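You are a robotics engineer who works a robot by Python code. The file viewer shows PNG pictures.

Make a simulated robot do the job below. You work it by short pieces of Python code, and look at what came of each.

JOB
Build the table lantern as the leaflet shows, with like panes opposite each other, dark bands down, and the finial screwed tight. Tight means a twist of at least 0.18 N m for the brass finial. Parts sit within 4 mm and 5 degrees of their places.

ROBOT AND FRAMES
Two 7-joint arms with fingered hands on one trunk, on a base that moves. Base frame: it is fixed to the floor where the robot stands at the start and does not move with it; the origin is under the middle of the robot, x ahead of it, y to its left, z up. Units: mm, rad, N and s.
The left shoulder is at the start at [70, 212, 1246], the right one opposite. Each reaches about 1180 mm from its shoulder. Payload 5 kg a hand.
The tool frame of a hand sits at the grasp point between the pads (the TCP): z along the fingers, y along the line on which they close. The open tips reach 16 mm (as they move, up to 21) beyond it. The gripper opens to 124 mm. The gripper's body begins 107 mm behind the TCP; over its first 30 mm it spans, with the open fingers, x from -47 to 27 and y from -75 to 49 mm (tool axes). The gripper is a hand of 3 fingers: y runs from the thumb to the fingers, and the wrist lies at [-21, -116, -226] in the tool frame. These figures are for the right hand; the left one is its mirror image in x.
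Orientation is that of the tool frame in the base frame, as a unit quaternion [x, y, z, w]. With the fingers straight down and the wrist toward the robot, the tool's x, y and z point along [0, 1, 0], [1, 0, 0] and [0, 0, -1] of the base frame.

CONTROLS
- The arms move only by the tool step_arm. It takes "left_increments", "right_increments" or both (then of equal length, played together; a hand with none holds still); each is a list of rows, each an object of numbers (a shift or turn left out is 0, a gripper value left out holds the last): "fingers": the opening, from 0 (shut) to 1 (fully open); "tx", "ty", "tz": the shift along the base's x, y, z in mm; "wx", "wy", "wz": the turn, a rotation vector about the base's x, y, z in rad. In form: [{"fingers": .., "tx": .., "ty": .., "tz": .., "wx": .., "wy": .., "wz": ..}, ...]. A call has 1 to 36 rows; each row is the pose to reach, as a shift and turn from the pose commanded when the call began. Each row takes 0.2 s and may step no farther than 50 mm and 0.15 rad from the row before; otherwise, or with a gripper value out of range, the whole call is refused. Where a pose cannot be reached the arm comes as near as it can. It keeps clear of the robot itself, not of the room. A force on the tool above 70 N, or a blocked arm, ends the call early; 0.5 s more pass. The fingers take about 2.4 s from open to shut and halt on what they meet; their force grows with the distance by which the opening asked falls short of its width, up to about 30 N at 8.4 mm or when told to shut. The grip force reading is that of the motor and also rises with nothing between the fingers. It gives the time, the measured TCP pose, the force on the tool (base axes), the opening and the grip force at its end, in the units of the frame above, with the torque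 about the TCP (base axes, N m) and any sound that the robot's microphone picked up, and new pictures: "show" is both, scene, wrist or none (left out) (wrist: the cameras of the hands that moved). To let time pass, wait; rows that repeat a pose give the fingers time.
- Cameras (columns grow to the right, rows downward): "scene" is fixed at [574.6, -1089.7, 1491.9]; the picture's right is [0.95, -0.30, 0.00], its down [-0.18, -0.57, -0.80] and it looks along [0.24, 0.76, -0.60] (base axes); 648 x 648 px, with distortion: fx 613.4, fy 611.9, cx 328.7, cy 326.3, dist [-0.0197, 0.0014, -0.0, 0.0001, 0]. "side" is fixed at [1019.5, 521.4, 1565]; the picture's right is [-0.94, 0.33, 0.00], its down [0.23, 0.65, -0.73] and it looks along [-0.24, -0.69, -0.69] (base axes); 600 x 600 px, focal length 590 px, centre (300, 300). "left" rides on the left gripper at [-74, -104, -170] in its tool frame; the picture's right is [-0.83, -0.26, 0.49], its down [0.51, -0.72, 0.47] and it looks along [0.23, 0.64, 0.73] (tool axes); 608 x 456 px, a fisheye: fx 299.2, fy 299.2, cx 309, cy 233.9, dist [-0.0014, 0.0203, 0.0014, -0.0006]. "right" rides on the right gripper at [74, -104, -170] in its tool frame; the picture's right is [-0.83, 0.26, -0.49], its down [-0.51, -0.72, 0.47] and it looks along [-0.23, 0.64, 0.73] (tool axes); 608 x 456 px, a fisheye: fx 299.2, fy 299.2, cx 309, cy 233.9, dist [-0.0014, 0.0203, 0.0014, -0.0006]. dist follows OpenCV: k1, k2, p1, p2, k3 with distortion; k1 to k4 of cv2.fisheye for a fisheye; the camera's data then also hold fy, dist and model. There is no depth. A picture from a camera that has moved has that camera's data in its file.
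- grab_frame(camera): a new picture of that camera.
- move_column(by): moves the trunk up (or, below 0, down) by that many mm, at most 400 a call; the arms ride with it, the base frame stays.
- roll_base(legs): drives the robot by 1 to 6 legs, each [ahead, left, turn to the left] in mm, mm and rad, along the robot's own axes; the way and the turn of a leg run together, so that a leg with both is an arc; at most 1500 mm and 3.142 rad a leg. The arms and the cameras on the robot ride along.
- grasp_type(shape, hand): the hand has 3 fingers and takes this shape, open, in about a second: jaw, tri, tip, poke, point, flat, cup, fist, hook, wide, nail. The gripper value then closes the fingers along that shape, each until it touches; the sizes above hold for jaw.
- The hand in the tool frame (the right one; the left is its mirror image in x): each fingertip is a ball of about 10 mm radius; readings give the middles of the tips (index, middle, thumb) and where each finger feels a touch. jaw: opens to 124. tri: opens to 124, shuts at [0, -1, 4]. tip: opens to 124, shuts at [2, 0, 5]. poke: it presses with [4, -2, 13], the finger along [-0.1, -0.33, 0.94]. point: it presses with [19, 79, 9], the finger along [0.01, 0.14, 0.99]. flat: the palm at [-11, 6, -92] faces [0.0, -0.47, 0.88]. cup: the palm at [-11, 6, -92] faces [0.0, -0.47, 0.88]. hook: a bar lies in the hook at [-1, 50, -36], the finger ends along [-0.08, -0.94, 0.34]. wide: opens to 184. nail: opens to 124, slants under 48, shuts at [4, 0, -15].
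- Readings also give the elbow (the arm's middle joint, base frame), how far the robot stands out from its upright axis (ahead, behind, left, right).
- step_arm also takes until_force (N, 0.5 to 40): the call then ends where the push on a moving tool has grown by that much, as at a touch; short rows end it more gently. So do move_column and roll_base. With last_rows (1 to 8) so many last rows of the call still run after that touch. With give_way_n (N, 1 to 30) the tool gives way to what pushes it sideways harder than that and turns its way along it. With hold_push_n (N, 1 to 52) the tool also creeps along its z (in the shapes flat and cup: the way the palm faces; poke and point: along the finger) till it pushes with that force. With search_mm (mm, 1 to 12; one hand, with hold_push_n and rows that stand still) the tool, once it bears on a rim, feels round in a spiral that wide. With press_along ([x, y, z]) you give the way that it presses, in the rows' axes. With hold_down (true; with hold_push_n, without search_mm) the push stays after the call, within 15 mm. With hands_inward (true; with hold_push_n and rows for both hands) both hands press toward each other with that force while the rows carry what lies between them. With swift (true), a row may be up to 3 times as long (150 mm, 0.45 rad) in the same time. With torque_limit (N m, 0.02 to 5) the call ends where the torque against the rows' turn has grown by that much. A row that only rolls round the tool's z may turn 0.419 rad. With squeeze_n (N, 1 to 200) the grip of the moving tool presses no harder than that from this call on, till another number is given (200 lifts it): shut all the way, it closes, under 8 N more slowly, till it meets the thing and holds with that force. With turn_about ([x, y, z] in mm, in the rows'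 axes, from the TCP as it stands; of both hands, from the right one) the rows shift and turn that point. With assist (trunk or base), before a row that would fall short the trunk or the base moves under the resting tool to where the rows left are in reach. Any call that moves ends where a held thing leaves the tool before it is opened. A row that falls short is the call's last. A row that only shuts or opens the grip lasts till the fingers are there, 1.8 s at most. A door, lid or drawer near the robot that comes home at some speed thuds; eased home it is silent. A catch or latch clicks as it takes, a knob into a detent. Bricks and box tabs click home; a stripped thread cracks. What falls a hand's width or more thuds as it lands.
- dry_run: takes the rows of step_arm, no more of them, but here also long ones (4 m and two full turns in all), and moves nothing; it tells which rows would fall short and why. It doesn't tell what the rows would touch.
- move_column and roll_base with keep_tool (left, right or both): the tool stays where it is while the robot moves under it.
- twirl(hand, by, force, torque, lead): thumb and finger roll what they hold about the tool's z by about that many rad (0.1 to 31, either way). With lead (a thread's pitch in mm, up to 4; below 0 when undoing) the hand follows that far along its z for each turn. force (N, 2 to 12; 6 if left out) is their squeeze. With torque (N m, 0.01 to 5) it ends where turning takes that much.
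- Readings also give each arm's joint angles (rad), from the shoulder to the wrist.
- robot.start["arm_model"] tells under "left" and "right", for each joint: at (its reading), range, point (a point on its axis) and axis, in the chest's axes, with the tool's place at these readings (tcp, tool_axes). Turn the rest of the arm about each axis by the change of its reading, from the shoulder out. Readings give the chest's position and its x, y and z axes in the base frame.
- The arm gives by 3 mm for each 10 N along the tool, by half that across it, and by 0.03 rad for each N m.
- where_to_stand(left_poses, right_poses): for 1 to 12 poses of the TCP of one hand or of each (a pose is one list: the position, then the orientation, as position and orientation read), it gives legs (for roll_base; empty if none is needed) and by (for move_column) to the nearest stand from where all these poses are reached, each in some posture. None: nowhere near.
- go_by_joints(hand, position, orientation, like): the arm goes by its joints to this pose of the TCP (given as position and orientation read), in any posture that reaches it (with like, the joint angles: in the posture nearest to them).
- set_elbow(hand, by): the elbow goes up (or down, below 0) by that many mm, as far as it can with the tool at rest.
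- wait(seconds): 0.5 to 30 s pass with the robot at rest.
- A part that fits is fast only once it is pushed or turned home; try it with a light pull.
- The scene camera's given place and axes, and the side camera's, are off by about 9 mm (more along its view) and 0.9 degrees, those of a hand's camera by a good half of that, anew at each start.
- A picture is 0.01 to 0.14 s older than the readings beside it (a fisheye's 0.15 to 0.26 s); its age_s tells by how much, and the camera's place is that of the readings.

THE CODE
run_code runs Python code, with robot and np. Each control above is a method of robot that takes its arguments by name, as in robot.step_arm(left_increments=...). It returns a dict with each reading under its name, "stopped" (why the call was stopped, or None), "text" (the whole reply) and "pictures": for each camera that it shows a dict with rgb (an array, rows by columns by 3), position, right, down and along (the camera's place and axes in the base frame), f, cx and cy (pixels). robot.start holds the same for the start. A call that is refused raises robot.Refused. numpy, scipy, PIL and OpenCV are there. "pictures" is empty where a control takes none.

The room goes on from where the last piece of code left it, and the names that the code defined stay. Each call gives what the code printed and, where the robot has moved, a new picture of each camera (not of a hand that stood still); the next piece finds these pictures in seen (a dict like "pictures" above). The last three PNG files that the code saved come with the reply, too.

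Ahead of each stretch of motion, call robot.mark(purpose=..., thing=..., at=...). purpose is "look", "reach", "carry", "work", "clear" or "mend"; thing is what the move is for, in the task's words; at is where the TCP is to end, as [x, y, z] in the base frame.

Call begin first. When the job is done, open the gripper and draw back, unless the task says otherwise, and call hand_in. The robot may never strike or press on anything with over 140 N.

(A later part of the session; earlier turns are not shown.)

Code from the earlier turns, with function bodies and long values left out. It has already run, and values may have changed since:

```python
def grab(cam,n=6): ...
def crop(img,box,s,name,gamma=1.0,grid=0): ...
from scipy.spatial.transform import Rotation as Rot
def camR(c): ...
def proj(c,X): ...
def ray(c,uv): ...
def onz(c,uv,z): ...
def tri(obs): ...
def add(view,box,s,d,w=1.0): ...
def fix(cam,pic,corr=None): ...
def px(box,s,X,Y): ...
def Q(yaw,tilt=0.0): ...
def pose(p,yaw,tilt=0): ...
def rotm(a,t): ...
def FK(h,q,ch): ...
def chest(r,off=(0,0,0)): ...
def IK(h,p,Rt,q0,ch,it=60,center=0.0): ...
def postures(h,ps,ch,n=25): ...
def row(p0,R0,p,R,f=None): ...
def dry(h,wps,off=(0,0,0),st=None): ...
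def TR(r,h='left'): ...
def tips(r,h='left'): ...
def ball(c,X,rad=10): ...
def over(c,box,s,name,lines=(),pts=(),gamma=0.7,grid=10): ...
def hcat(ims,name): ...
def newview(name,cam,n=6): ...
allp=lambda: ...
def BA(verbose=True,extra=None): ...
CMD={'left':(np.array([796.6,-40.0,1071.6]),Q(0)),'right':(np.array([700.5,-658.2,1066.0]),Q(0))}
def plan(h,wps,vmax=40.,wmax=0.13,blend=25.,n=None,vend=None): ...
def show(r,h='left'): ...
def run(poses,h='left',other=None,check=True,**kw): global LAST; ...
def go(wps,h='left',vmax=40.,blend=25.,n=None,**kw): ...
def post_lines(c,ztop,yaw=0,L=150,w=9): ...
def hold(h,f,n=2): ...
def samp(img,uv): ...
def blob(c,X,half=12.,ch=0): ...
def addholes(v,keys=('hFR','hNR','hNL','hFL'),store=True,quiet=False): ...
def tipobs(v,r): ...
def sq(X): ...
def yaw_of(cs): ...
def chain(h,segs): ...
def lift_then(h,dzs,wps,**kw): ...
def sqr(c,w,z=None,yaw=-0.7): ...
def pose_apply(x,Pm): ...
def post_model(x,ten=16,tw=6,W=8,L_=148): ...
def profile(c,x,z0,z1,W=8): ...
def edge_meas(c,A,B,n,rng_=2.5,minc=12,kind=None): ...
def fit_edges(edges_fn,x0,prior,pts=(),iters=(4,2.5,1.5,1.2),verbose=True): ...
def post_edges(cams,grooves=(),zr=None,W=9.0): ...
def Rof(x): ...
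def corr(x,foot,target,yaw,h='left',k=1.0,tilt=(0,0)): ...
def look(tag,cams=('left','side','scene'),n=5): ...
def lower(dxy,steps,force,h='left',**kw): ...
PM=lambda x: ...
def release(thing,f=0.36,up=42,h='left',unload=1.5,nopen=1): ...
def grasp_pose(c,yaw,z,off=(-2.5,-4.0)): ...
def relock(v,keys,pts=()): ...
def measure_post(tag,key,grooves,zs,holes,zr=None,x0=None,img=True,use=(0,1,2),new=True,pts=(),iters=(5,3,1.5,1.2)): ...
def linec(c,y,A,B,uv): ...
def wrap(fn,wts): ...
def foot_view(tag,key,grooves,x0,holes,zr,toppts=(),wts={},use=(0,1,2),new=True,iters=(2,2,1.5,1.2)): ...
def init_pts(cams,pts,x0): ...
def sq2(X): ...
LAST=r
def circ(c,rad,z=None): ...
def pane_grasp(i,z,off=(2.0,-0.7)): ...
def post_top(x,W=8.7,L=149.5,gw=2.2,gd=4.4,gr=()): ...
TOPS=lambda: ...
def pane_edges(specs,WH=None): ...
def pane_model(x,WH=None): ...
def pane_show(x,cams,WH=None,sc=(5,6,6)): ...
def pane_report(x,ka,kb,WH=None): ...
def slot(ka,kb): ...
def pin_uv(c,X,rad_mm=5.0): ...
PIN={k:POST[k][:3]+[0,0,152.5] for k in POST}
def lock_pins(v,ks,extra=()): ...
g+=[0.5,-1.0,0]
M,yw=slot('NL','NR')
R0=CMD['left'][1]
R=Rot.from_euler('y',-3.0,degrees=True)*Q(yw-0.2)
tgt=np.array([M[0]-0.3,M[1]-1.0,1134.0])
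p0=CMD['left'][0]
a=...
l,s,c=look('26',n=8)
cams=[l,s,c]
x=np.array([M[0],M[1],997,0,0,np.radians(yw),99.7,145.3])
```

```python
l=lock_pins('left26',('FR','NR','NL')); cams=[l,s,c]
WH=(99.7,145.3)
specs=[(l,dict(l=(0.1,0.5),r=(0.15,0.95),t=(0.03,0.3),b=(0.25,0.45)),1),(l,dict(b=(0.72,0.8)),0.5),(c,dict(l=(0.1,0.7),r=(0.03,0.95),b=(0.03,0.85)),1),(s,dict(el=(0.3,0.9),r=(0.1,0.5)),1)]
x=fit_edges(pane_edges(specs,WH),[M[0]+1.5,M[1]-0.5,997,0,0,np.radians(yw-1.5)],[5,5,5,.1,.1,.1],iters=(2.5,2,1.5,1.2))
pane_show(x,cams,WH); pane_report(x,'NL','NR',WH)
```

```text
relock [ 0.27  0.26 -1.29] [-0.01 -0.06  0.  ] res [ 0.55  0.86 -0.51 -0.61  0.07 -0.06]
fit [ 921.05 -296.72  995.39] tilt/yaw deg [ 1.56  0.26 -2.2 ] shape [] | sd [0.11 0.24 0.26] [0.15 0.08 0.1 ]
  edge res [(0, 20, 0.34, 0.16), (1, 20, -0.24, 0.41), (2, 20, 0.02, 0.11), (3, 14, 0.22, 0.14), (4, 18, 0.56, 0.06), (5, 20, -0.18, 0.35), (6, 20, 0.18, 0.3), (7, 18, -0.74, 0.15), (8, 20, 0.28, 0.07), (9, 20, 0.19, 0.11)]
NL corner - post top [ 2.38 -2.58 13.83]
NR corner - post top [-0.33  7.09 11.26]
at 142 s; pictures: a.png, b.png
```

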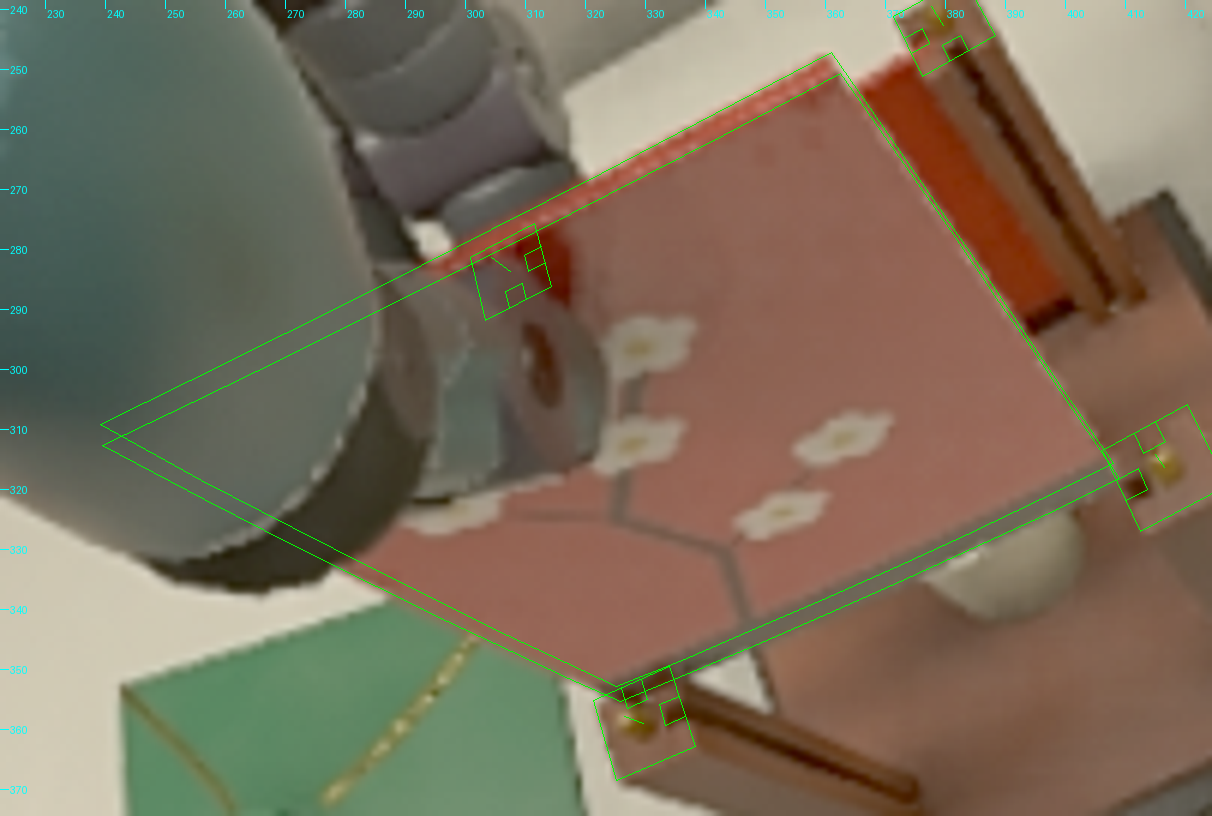

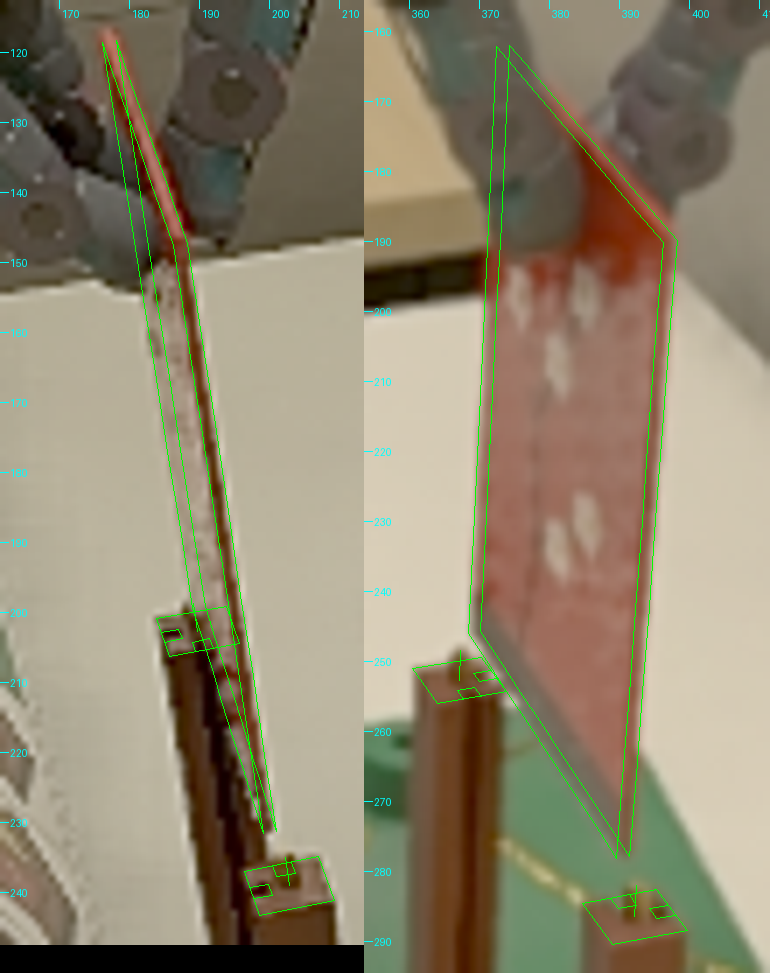

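```python
l=relock('left26',(),[(PIN[k],px((290,230),6,*u),0.3) for k,u in dict(FR=(539,73),NR=(765,519),NL=(235,779)).items()]); cams=[l,s,c]
specs=[(l,dict(l=(0.1,0.5),r=(0.15,0.95),t=(0.03,0.3),b=(0.25,0.45)),1),(l,dict(b=(0.72,0.8)),0.5),(c,dict(l=(0.1,0.7),r=(0.03,0.95),b=(0.03,0.85)),1),(s,dict(el=(0.3,0.9),r=(0.1,0.5)),1)]
x=fit_edges(pane_edges(specs,WH),x,[5,5,5,.1,.1,.1],iters=(2,1.5,1.2))
pane_report(x,'NL','NR',WH)
p,R=corr(x,[0,0,0],M+[0,0,4],yw)
r=run([(p+[0,0,7],R,0.0),(p+[0,0,2],R,0.0),(p,R,0.0)])
l,s,c=look('27',n=8); cams=[l,s,c]
over(l,(290,230,470,400),6,'c.png',TOPS(),[],0.6)
```

```text
relock [ 0.52  0.51 -0.97] [-0.01 -0.01  0.  ] res [ 0.14  0.32 -0.53  0.04  0.39 -0.3 ]
fit [ 921.23 -296.66  996.29] tilt/yaw deg [ 1.49  0.2  -2.25] shape [] | sd [0.1  0.21 0.22] [0.13 0.06 0.09]
  edge res [(0, 20, 0.25, 0.17), (1, 20, -0.22, 0.38), (2, 20, 0.0, 0.12), (3, 15, 0.07, 0.15), (4, 18, 0.44, 0.08), (5, 19, -0.15, 0.21), (6, 20, 0.14, 0.2), (7, 19, -0.29, 0.13), (8, 20, 0.23, 0.06), (9, 20, 0.12, 0.11)]
NL corner - post top [ 2.6  -2.53 14.68]
NR corner - post top [-0.2   7.15 12.22]
foot now [ 921.23 -296.66  996.29] -> shift [-1.2  -2.31 -9.45] turn [-1.49 -0.22  1.66]
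t 142.8 stopped: None | pos [ 918.5 -298.3 1123.1] cmd [ 918.04 -298.76 1124.58] rot err [-0.19  0.15 -0.27] 
   F [0.2, 0.5, -0.5] T [-0.01, 0.0, -0.01] open 0.0 grip 20.1 tips [[-8.4, 8.1, 5.9], [14.4, 8.9, 3.5], [-0.1, -8.7, 3.4]] q [2.274, 0.276, -1.658, 1.667, 1.103, -1.398, 1.475] elbow [668.9, 152.4, 1350.3]
   >> left_touch: [[-8.2, 2.0, 5.2], [14.4, 2.1, 3.3], [0.5, -0.5, 3.7]]
   >> left joints allow a turn about the tool's z of: [3.665, -2.094]
at 143 s; pictures: scene, left, side, c.png
```

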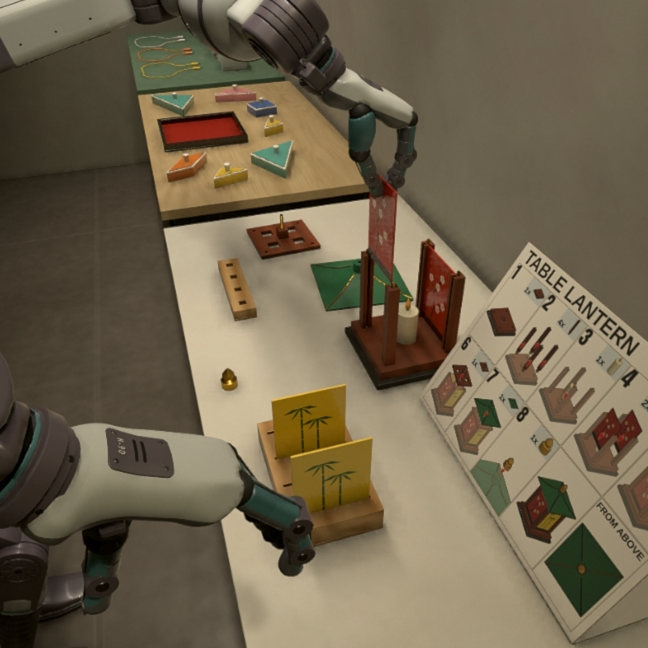

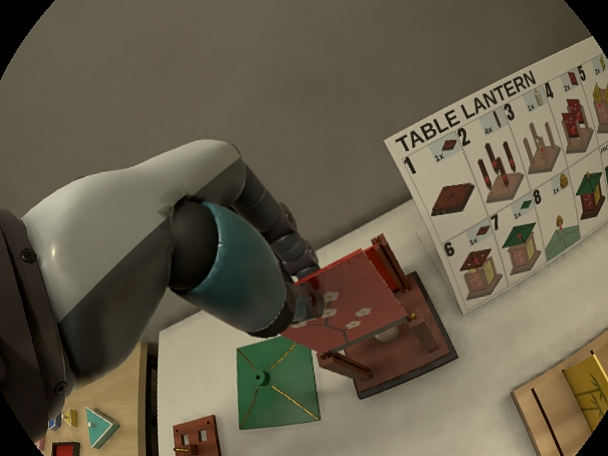

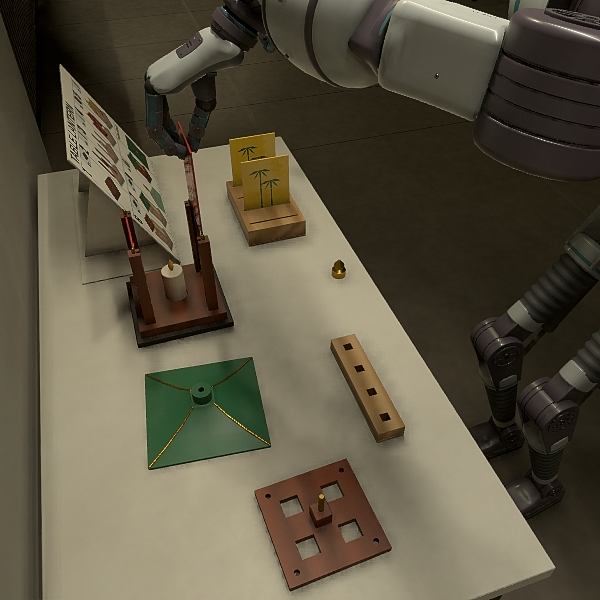

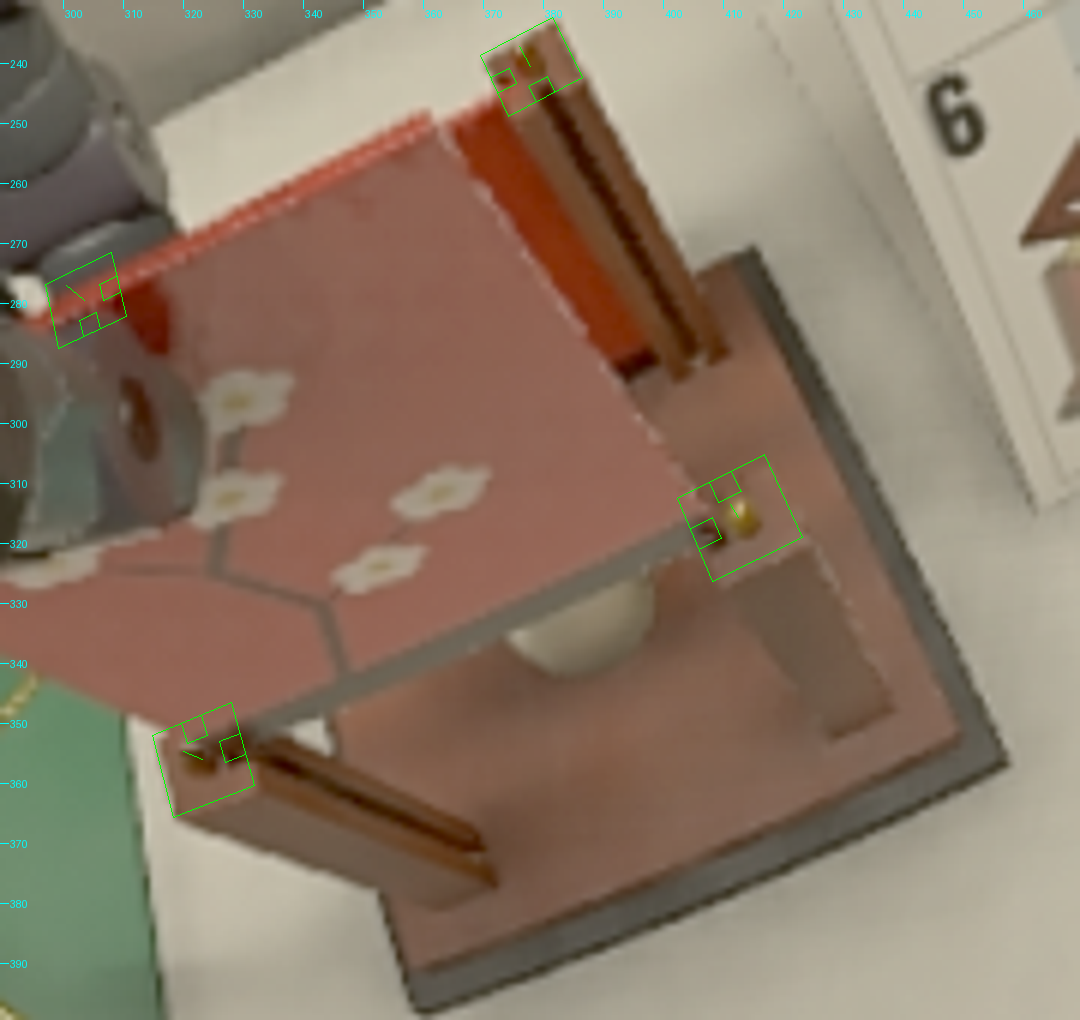

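```python
l=relock('left27',(),[(PIN[k],px((290,230),6,*u),0.3) for k,u in dict(FR=(527,59),NR=(743,518),NL=(199,760)).items()]); cams=[l,s,c]
specs=[(l,dict(l=(0.15,0.5),r=(0.15,0.95),t=(0.03,0.3),b=(0.22,0.42)),1),(l,dict(b=(0.74,0.8)),0.5),(c,dict(l=(0.15,0.7),r=(0.08,0.95),b=(0.1,0.75)),1),(s,dict(el=(0.35,0.9),r=(0.15,0.55)),1)]
x=fit_edges(pane_edges(specs,WH),list(M+[0,0,4])+[0,0,np.radians(yw)],[5,5,5,.1,.1,.1],iters=(2,1.5,1.2))
pane_report(x,'NL','NR',WH); pane_show(x,cams,WH)
Ls=pane_model(x,WH)+TOPS()
hcat([over(l,(308,338,343,373),18,None,Ls,[],0.6,5),over(l,(393,298,428,333),18,None,Ls,[],0.6,5)],'c.png')
```

```text
relock [ 0.84  0.38 -0.17] [-0.02  0.02  0.01] res [ 0.46  0.29 -0.49 -0.41 -0.03  0.07]
fit [ 919.46 -299.35  988.23] tilt/yaw deg [-0.04  0.21 -0.85] shape [] | sd [0.1  0.22 0.21] [0.13 0.06 0.09]
  edge res [(0, 20, 0.26, 0.28), (1, 20, -0.15, 0.25), (2, 20, -0.01, 0.12), (3, 19, 0.11, 0.1), (4, 13, 0.24, 0.17), (5, 20, -0.1, 0.25), (6, 20, 0.17, 0.28), (7, 14, -0.17, 0.08), (8, 20, 0.16, 0.08), (9, 20, 0.13, 0.13)]
NL corner - post top [-0.4  -5.17  5.3 ]
NR corner - post top [-0.75  4.41  5.48]
at 143 s; pictures: a.png, b.png, c.png
```

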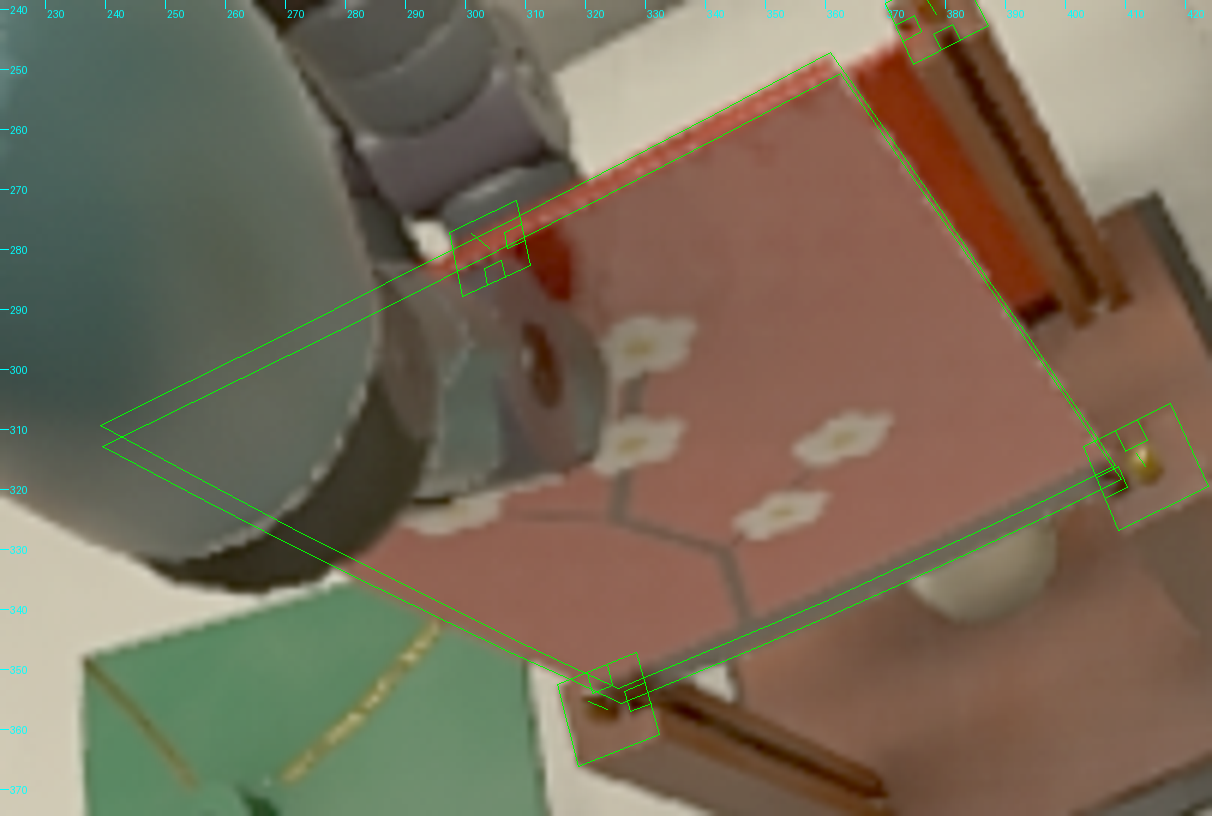

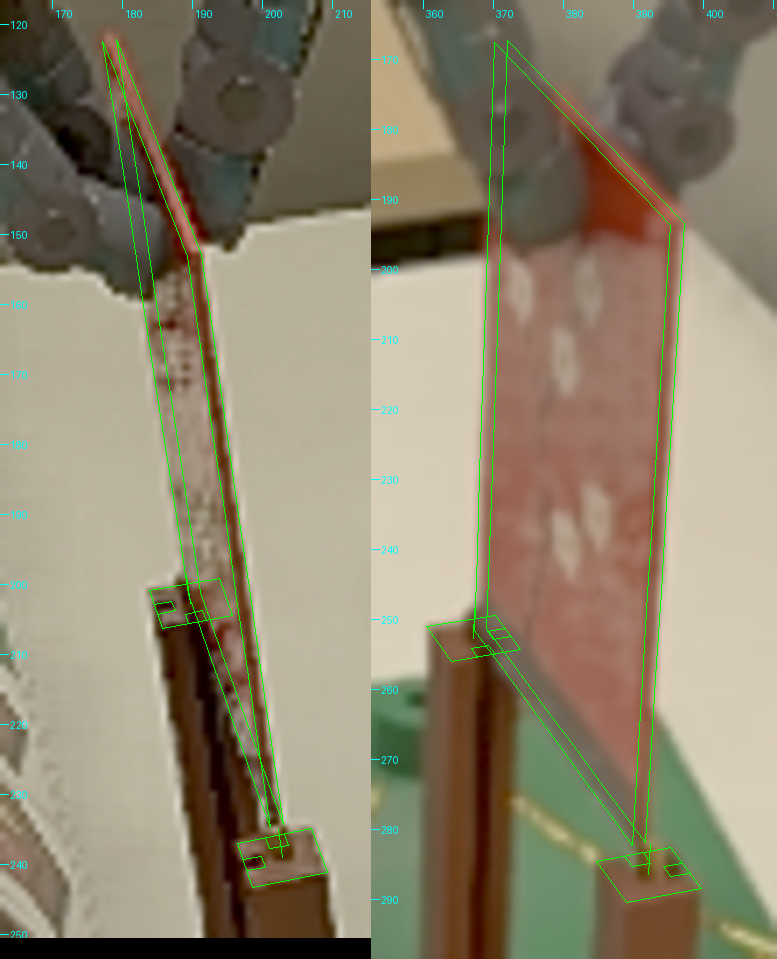

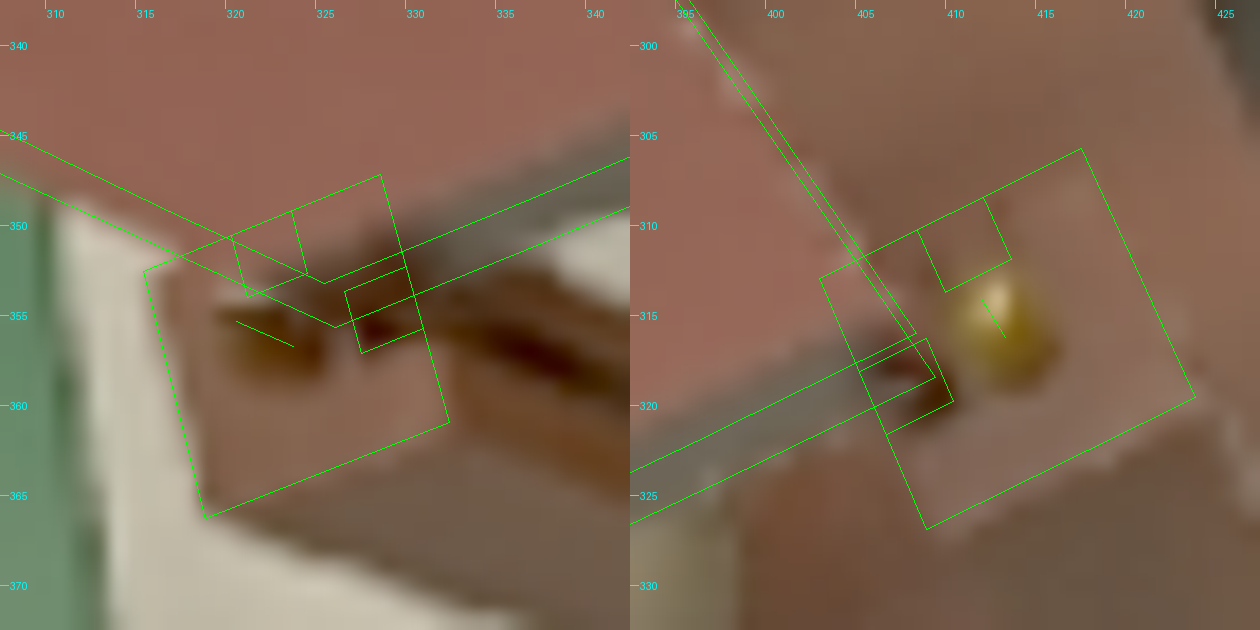

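```python
def slide(dxy,dyaw,h0,force=3.5):
    p,R=CMD['left']; R2=Rot.from_euler('z',dyaw,degrees=True)*R; z0=TR(LAST)[0][2]; T=h0+149.5
    ds=[0]+list(np.arange(max(h0-2.5,0.8),h0+2.6,1.0))+[h0+4,h0+7,h0+11]+list(np.linspace(h0+16,T-12,9))+[T-7,T-3.5,T-1,T+1,T+3,T+4.5]
    r=run([(p+[dxy[0],dxy[1],-d],R2,0.0) for d in ds],until_force=force)
    print('down',z0-TR(r)[0][2],'of',T); return r
r=slide((0.4,0.2),0.15,5.3)
```

```text
t 151.5 stopped: stopped in row 25 (left hand): the force on the tool changed by as much as was asked; the commanded pose now lies on the row's line, as far along as the tool got | pos [ 917.9 -298.7  969.4] cmd [ 917.9 -298.7  969.4] rot err [0. 0. 0.] 
   F [-0.4, 0.0, 0.3] T [-0.02, 0.0, 0.02] open 0.0 grip 19.6 tips [[-5.0, 7.8, 5.5], [16.1, 9.1, 3.8], [0.6, -9.3, 2.6]] q [2.11, 0.264, -1.778, 1.681, 0.904, -1.3, 1.597] elbow [683.8, 150.2, 1271.4]
   >> left_touch: [[-5.6, 0.6, 4.9], [16.4, 1.9, 3.9], [1.1, -2.9, 4.3]]
   >> left joints allow a turn about the tool's z of: [3.84, -1.92]
   >> stopped in row 25 (left hand): the force on the tool changed by as much as was asked; the commanded pose now lies on the row's line, as far along as the tool got
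down 153.69999999999993 of 154.8
at 152 s; pictures: scene, left, side
```

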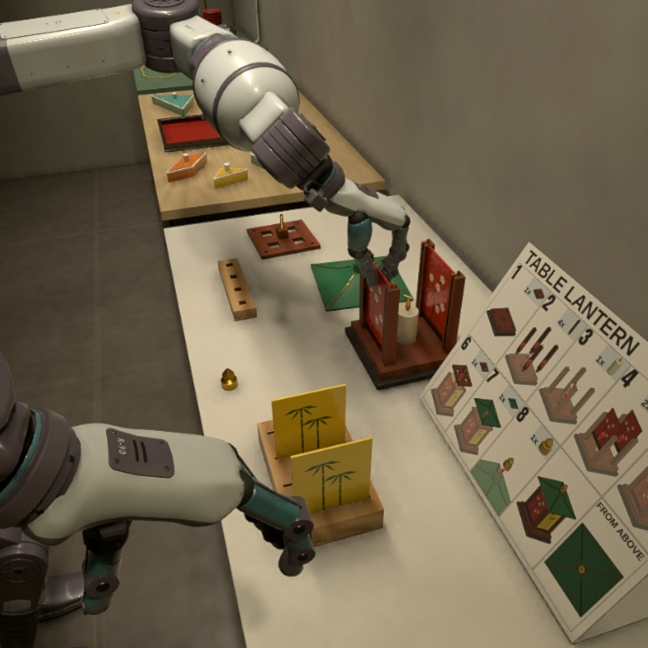

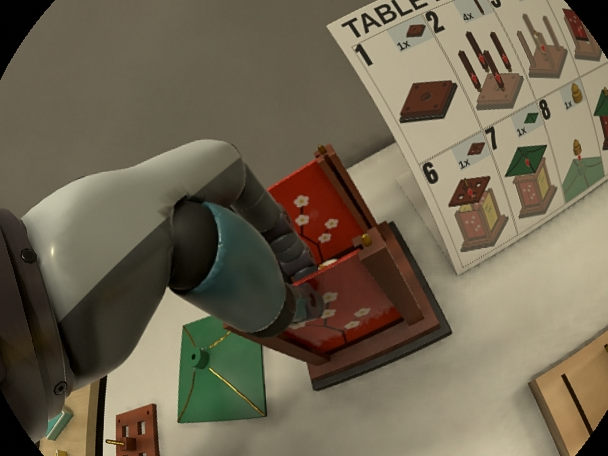

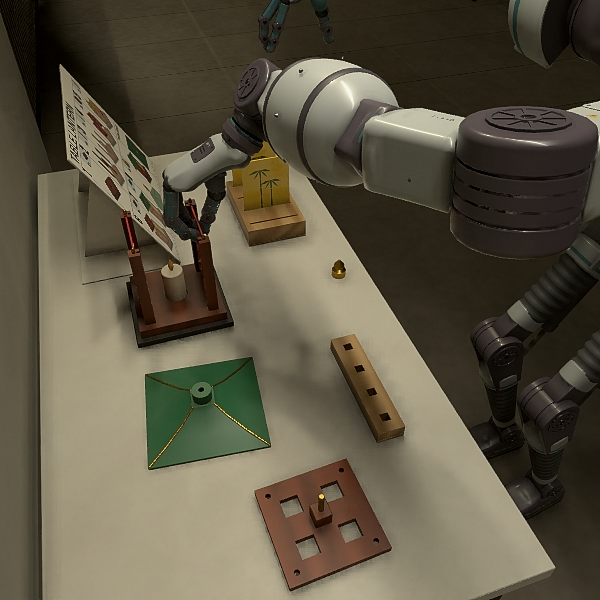

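```python
r=release('second red pane',f=0.16,up=55,unload=0.5)
g,R=pane_grasp(2,941.5); g+=[0.7,-1.5,0]; print(g)
robot.mark(purpose='reach',thing='first yellow pane',at=g.tolist())
a=plan('left',[(g+[12,12,74],Q(-87),0.13),(g+[0,0,42],R,0.13),(g,R,0.13)],blend=16,vmax=35)
a+=[(a[-1][0],a[-1][1],0.0)]*2
r=run(a,squeeze_n=20)
sL2=newview('sideL2','side',8); cL2=newview('sceneL2','scene',8)
hcat([over(sL2,(110,190,230,340),6,None,TOPS()),over(cL2,(350,230,470,380),6,None,TOPS())],'c.png')
```

```text
t 154.3 stopped: None | pos [ 918.8 -296.9 1024.6] cmd [ 917.9 -298.7 1024.4] rot err [-0.08 -0.08 -0.  ] 
   F [0.0, 0.5, 0.4] T [-0.04, -0.02, 0.02] open 20.0 grip 0.0 tips [[-8.2, 20.7, 4.3], [15.5, 20.5, 5.3], [0.0, -21.3, 2.9]] q [2.164, 0.276, -1.731, 1.688, 0.972, -1.337, 1.552] elbow [678.6, 153.3, 1301.1]
   >> left joints allow a turn about the tool's z of: [3.84, -1.92]
[ 738.35 -508.58  941.5 ]
t 159.6 stopped: None | pos [ 738.2 -507.7  942.6] cmd [ 738.35 -508.58  941.5 ] rot err [-0.46  0.12  0.43] 
   F [-0.2, -0.6, 0.4] T [-0.06, -0.03, 0.01] open 0.2 grip 20.3 tips [[-9.3, 5.3, 4.6], [15.1, 7.2, 5.0], [-0.3, -10.9, 2.7]] q [1.972, 0.044, -1.67, 1.529, 1.585, -0.819, -0.117] elbow [691.5, 43.2, 1211.2]
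   >> left_mean force: [-0.22, -0.15, -0.23]
   >> left_touch: [[-9.0, -0.6, 5.0], [15.5, 0.3, 5.1], [0.1, -2.9, 2.8]]
   >> left joints allow a turn about the tool's z of: [1.745, -2.618]
at 160 s; pictures: scene, left, side, c.png
```

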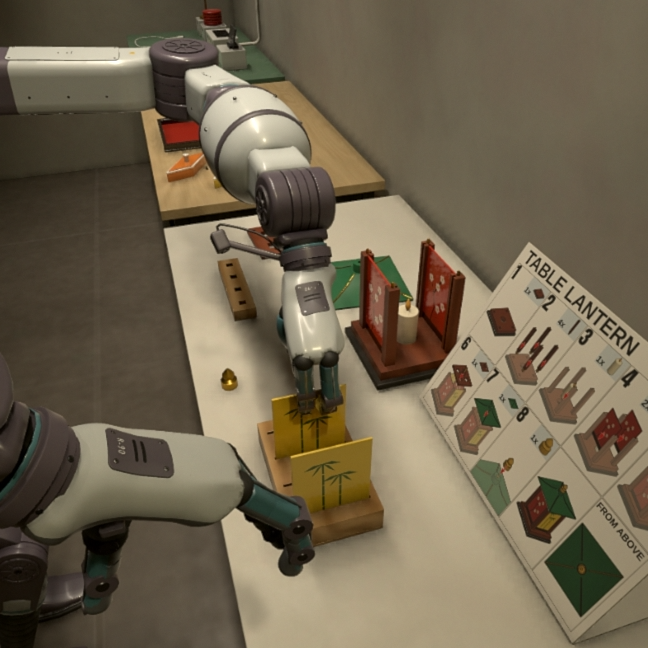

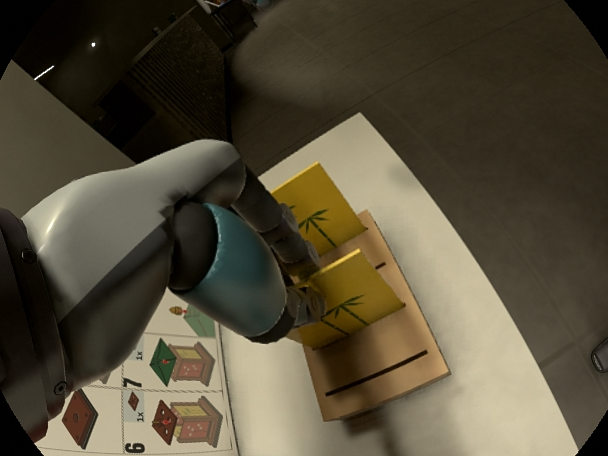

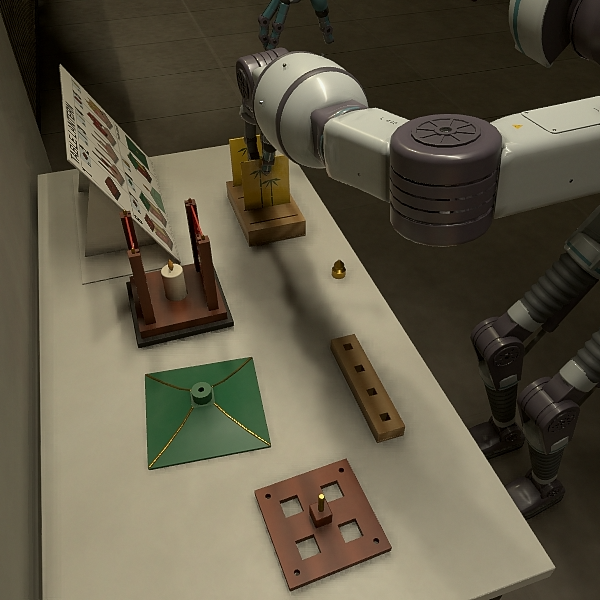

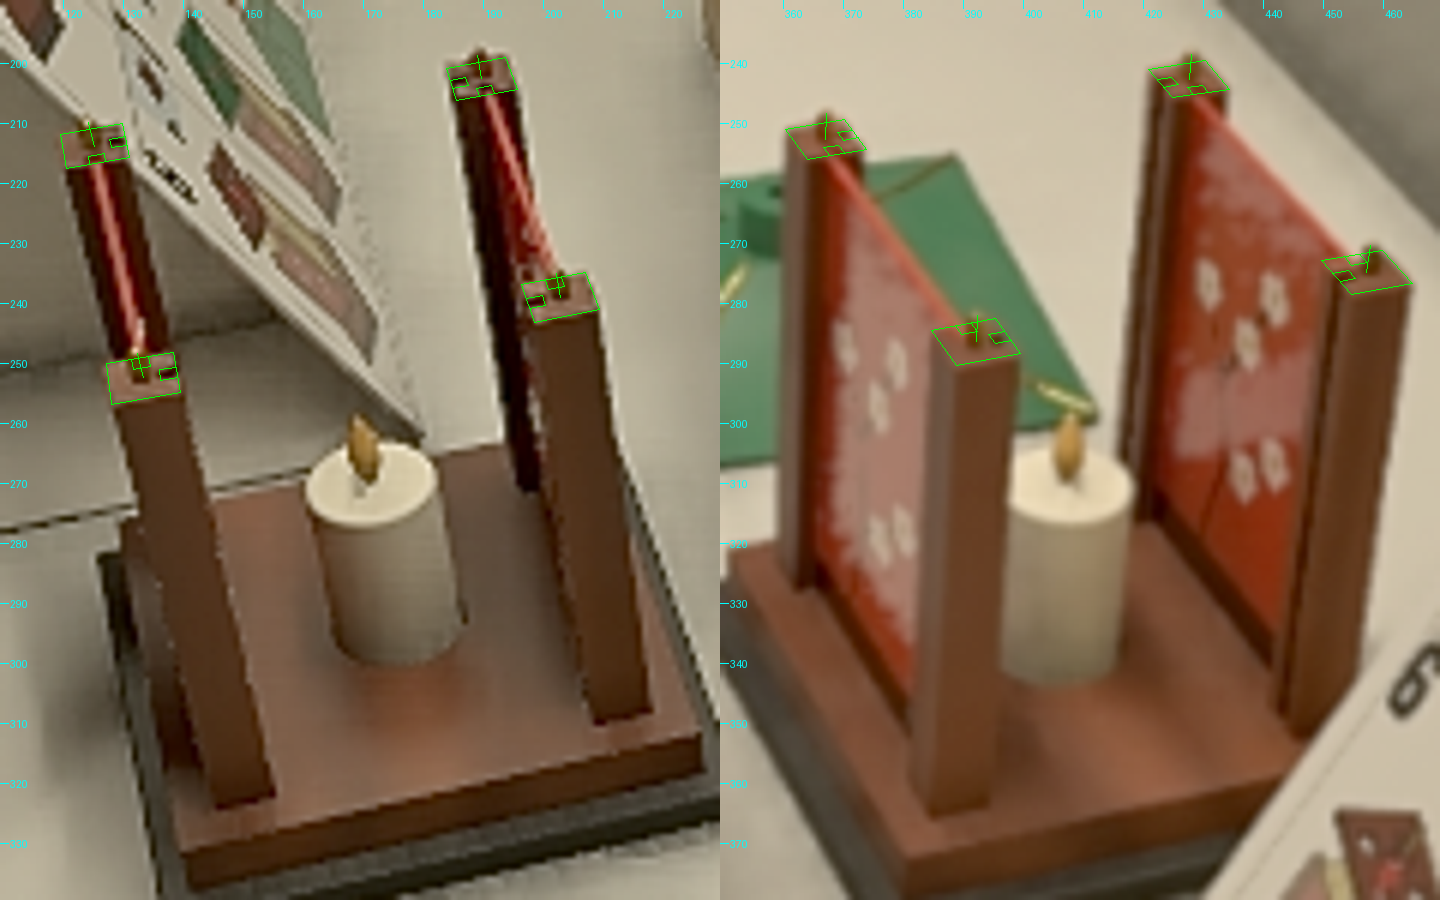

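```python
import inspect
vs=look('28')
from PIL import Image
for v,n in zip(vs,['l','s','c']):
    Image.fromarray(np.clip(v['rgb'],0,255).astype(np.uint8)).save(f'/tmp/{n}.png')
```

```text
at 160 s; pictures: l.png, s.png, c.png
```

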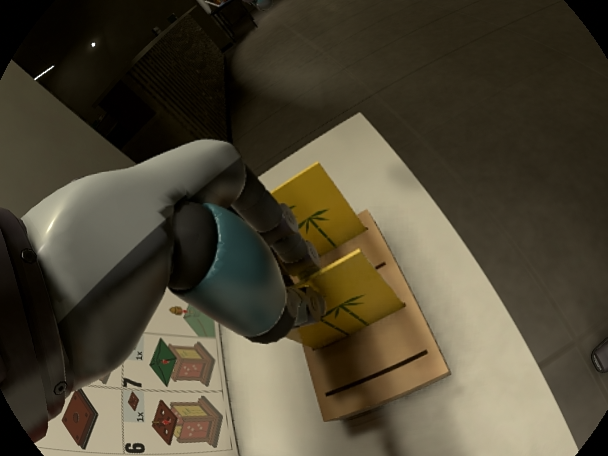

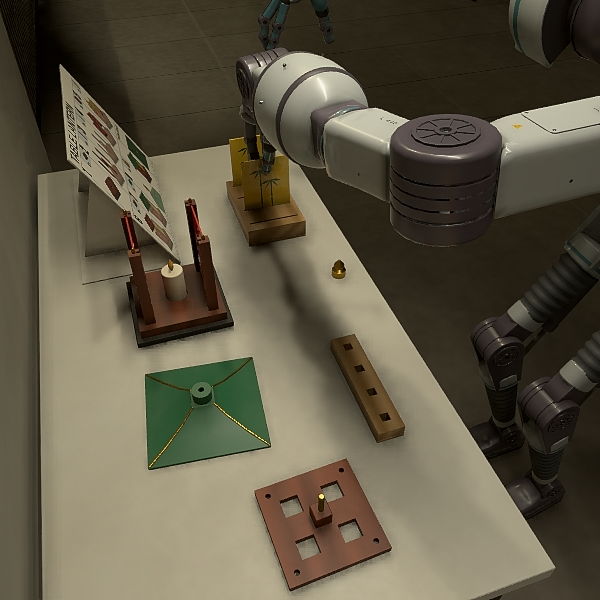

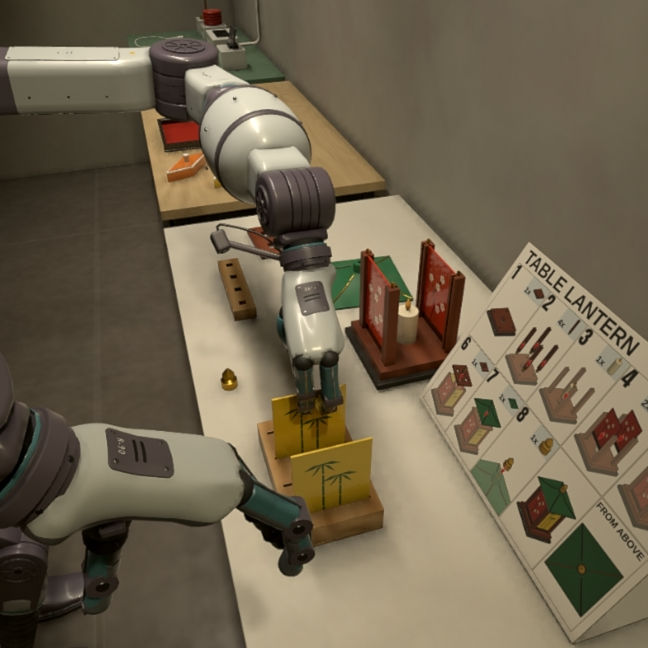

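```python
M,yw=slot('FR','NR'); print(M,yw)
hp,hR=grasp_pose(M,yw,1134.,(2.0,-0.7))[:2]
hR=Rot.from_rotvec(np.radians([-3,0,0]))*hR
print(hp)
robot.mark(purpose='carry',thing='yellow pane',at=[float(hp[0]),float(hp[1]),971.])
p,R=CMD['left']
ps=lift_then('left',[2,7,14,23,34,48],[(p+[8,8,125],R),(np.array([815,-455,1143]),R),(hp+[-20,-12,9],hR),(hp,hR)])
print(len(ps)); 
for a in ps: print(np.round(a[0]))
r=run(ps)
vs=look('29')
for v,n in zip(vs,['l','s','c']):
    Image.fromarray(np.clip(v['rgb'],0,255).astype(np.uint8)).save(f'/tmp/{n}.png')
```

```text
[ 974.2  -354.77  982.86] -91.22378820827998
[ 972.18 -355.43 1134.  ]
18
[ 738. -509.  944.]
[ 738. -509.  948.]
[ 738. -509.  956.]
[ 738. -509.  964.]
[ 738. -509.  976.]
[ 738. -509.  990.]
[ 740. -507. 1002.]
[ 743. -504. 1033.]
[ 751. -497. 1067.]
[ 771. -484. 1094.]
[ 794. -469. 1119.]
[ 818. -453. 1139.]
[ 848. -434. 1143.]
[ 880. -414. 1143.]
[ 911. -394. 1143.]
[ 942. -374. 1142.]
[ 965. -360. 1137.]
[ 972. -355. 1134.]
t 163.7 stopped: None | pos [ 971.6 -355.3 1134.2] cmd [ 972.18 -355.43 1134.  ] rot err [-0.32  0.03 -0.04] 
   F [0.0, 0.4, -0.5] T [0.03, -0.01, 0.0] open 0.2 grip 20.0 tips [[-9.3, 5.3, 4.6], [15.1, 7.2, 5.0], [-0.3, -10.9, 2.7]] q [2.066, 0.126, -1.372, 1.004, 1.955, -1.23, -0.752] elbow [690.6, 82.8, 1272.6]
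   >> left_touch: [[-9.4, -0.3, 4.0], [16.2, -0.4, 4.5], [-0.6, -2.9, 2.9]]
   >> left joints allow a turn about the tool's z of: [0.698, -3.142]
at 164 s; pictures: scene, left, side, l.png, s.png, c.png
```

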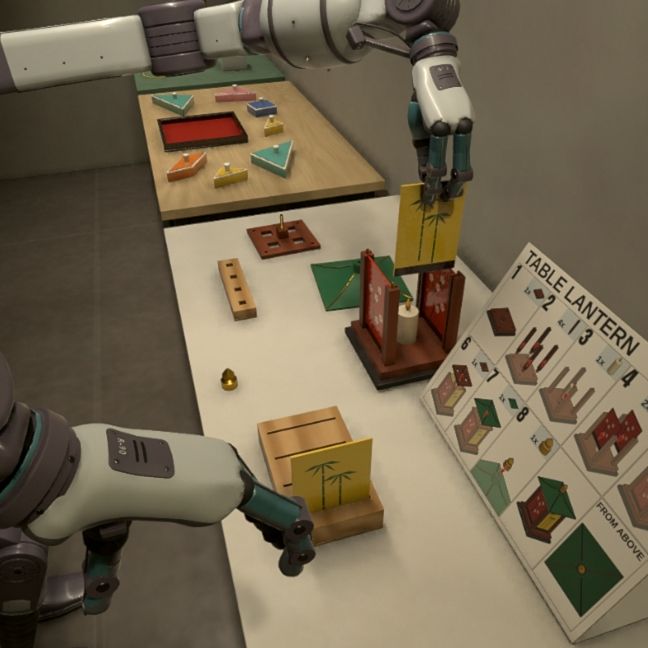

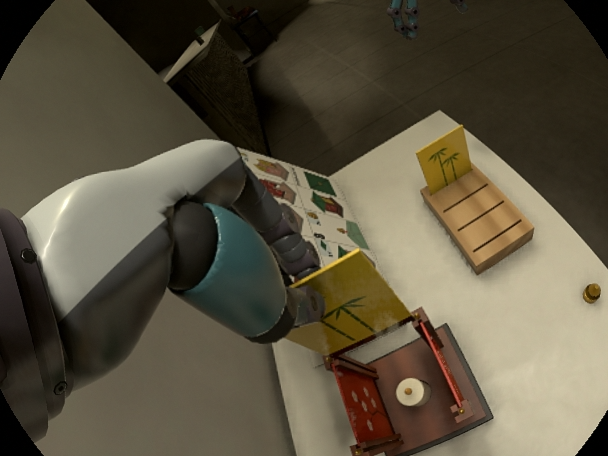

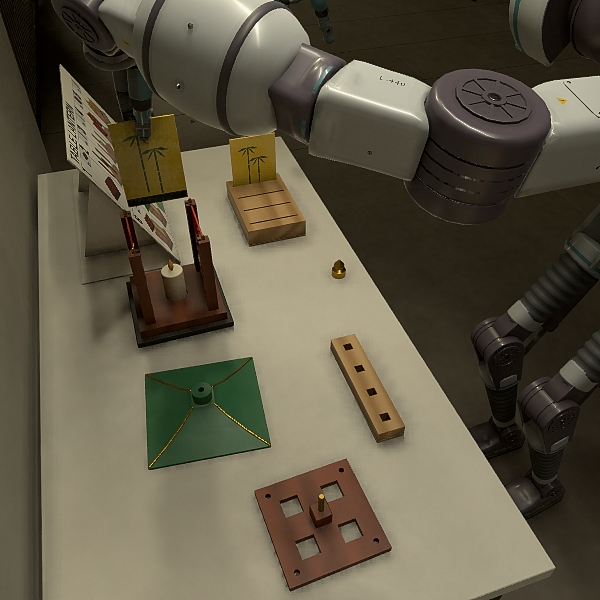

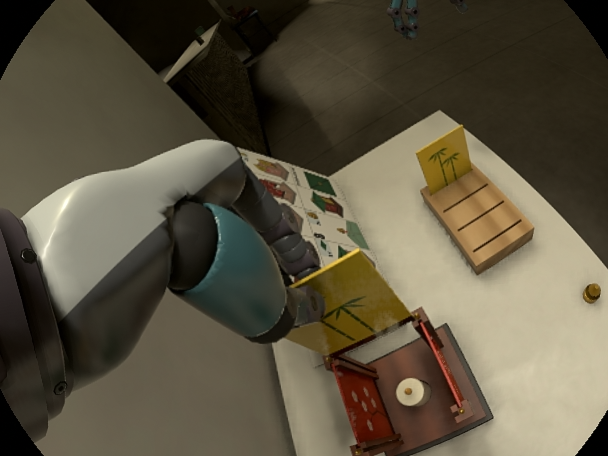

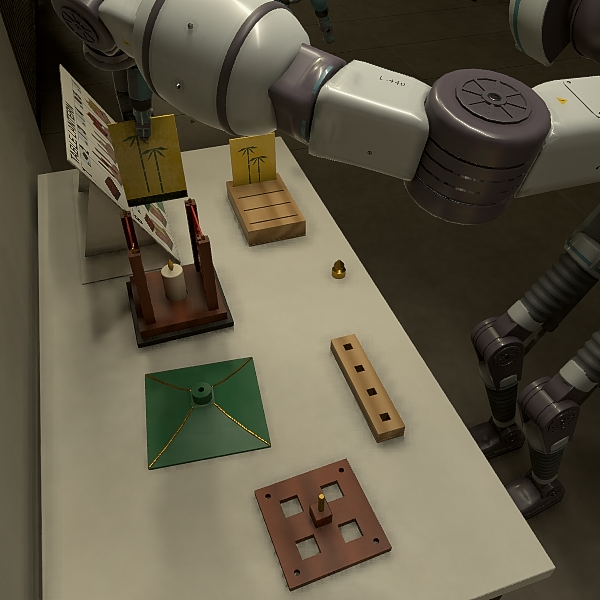

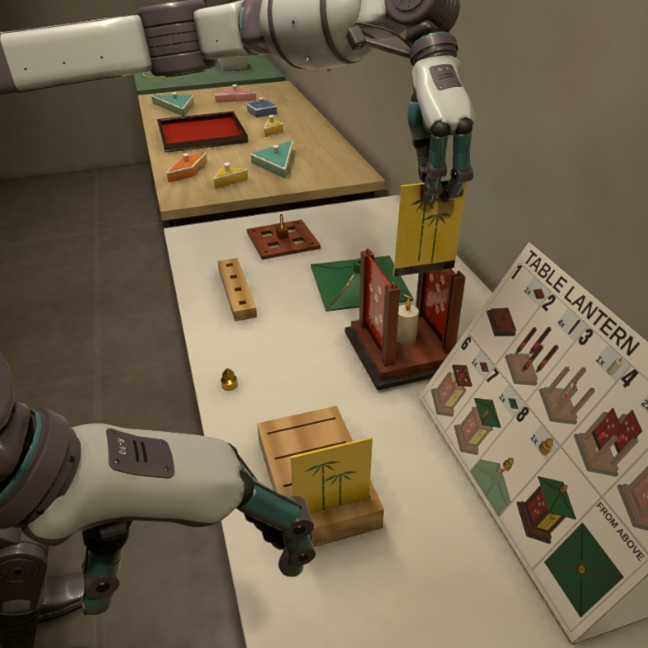

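```python
x0=np.r_[M[0],M[1],1134-135,0,0,np.radians(yw)]
WH=(99.7,145.3)
pane_show(x0,vs,WH)
box=(310,295,490,456)
over(vs[0],box,6,'c.png',TOPS(),[PIN[k] for k in PIN],0.6)
print(PIN)
```

```text
{'FL': array([1030.32, -246.14,  985.92]), 'FR': array([1028.93, -355.94,  985.95]), 'NR': array([ 919.46, -353.61,  985.78]), 'NL': array([ 920.59, -244.34,  985.9 ])}
at 164 s; pictures: a.png, b.png, c.png
```

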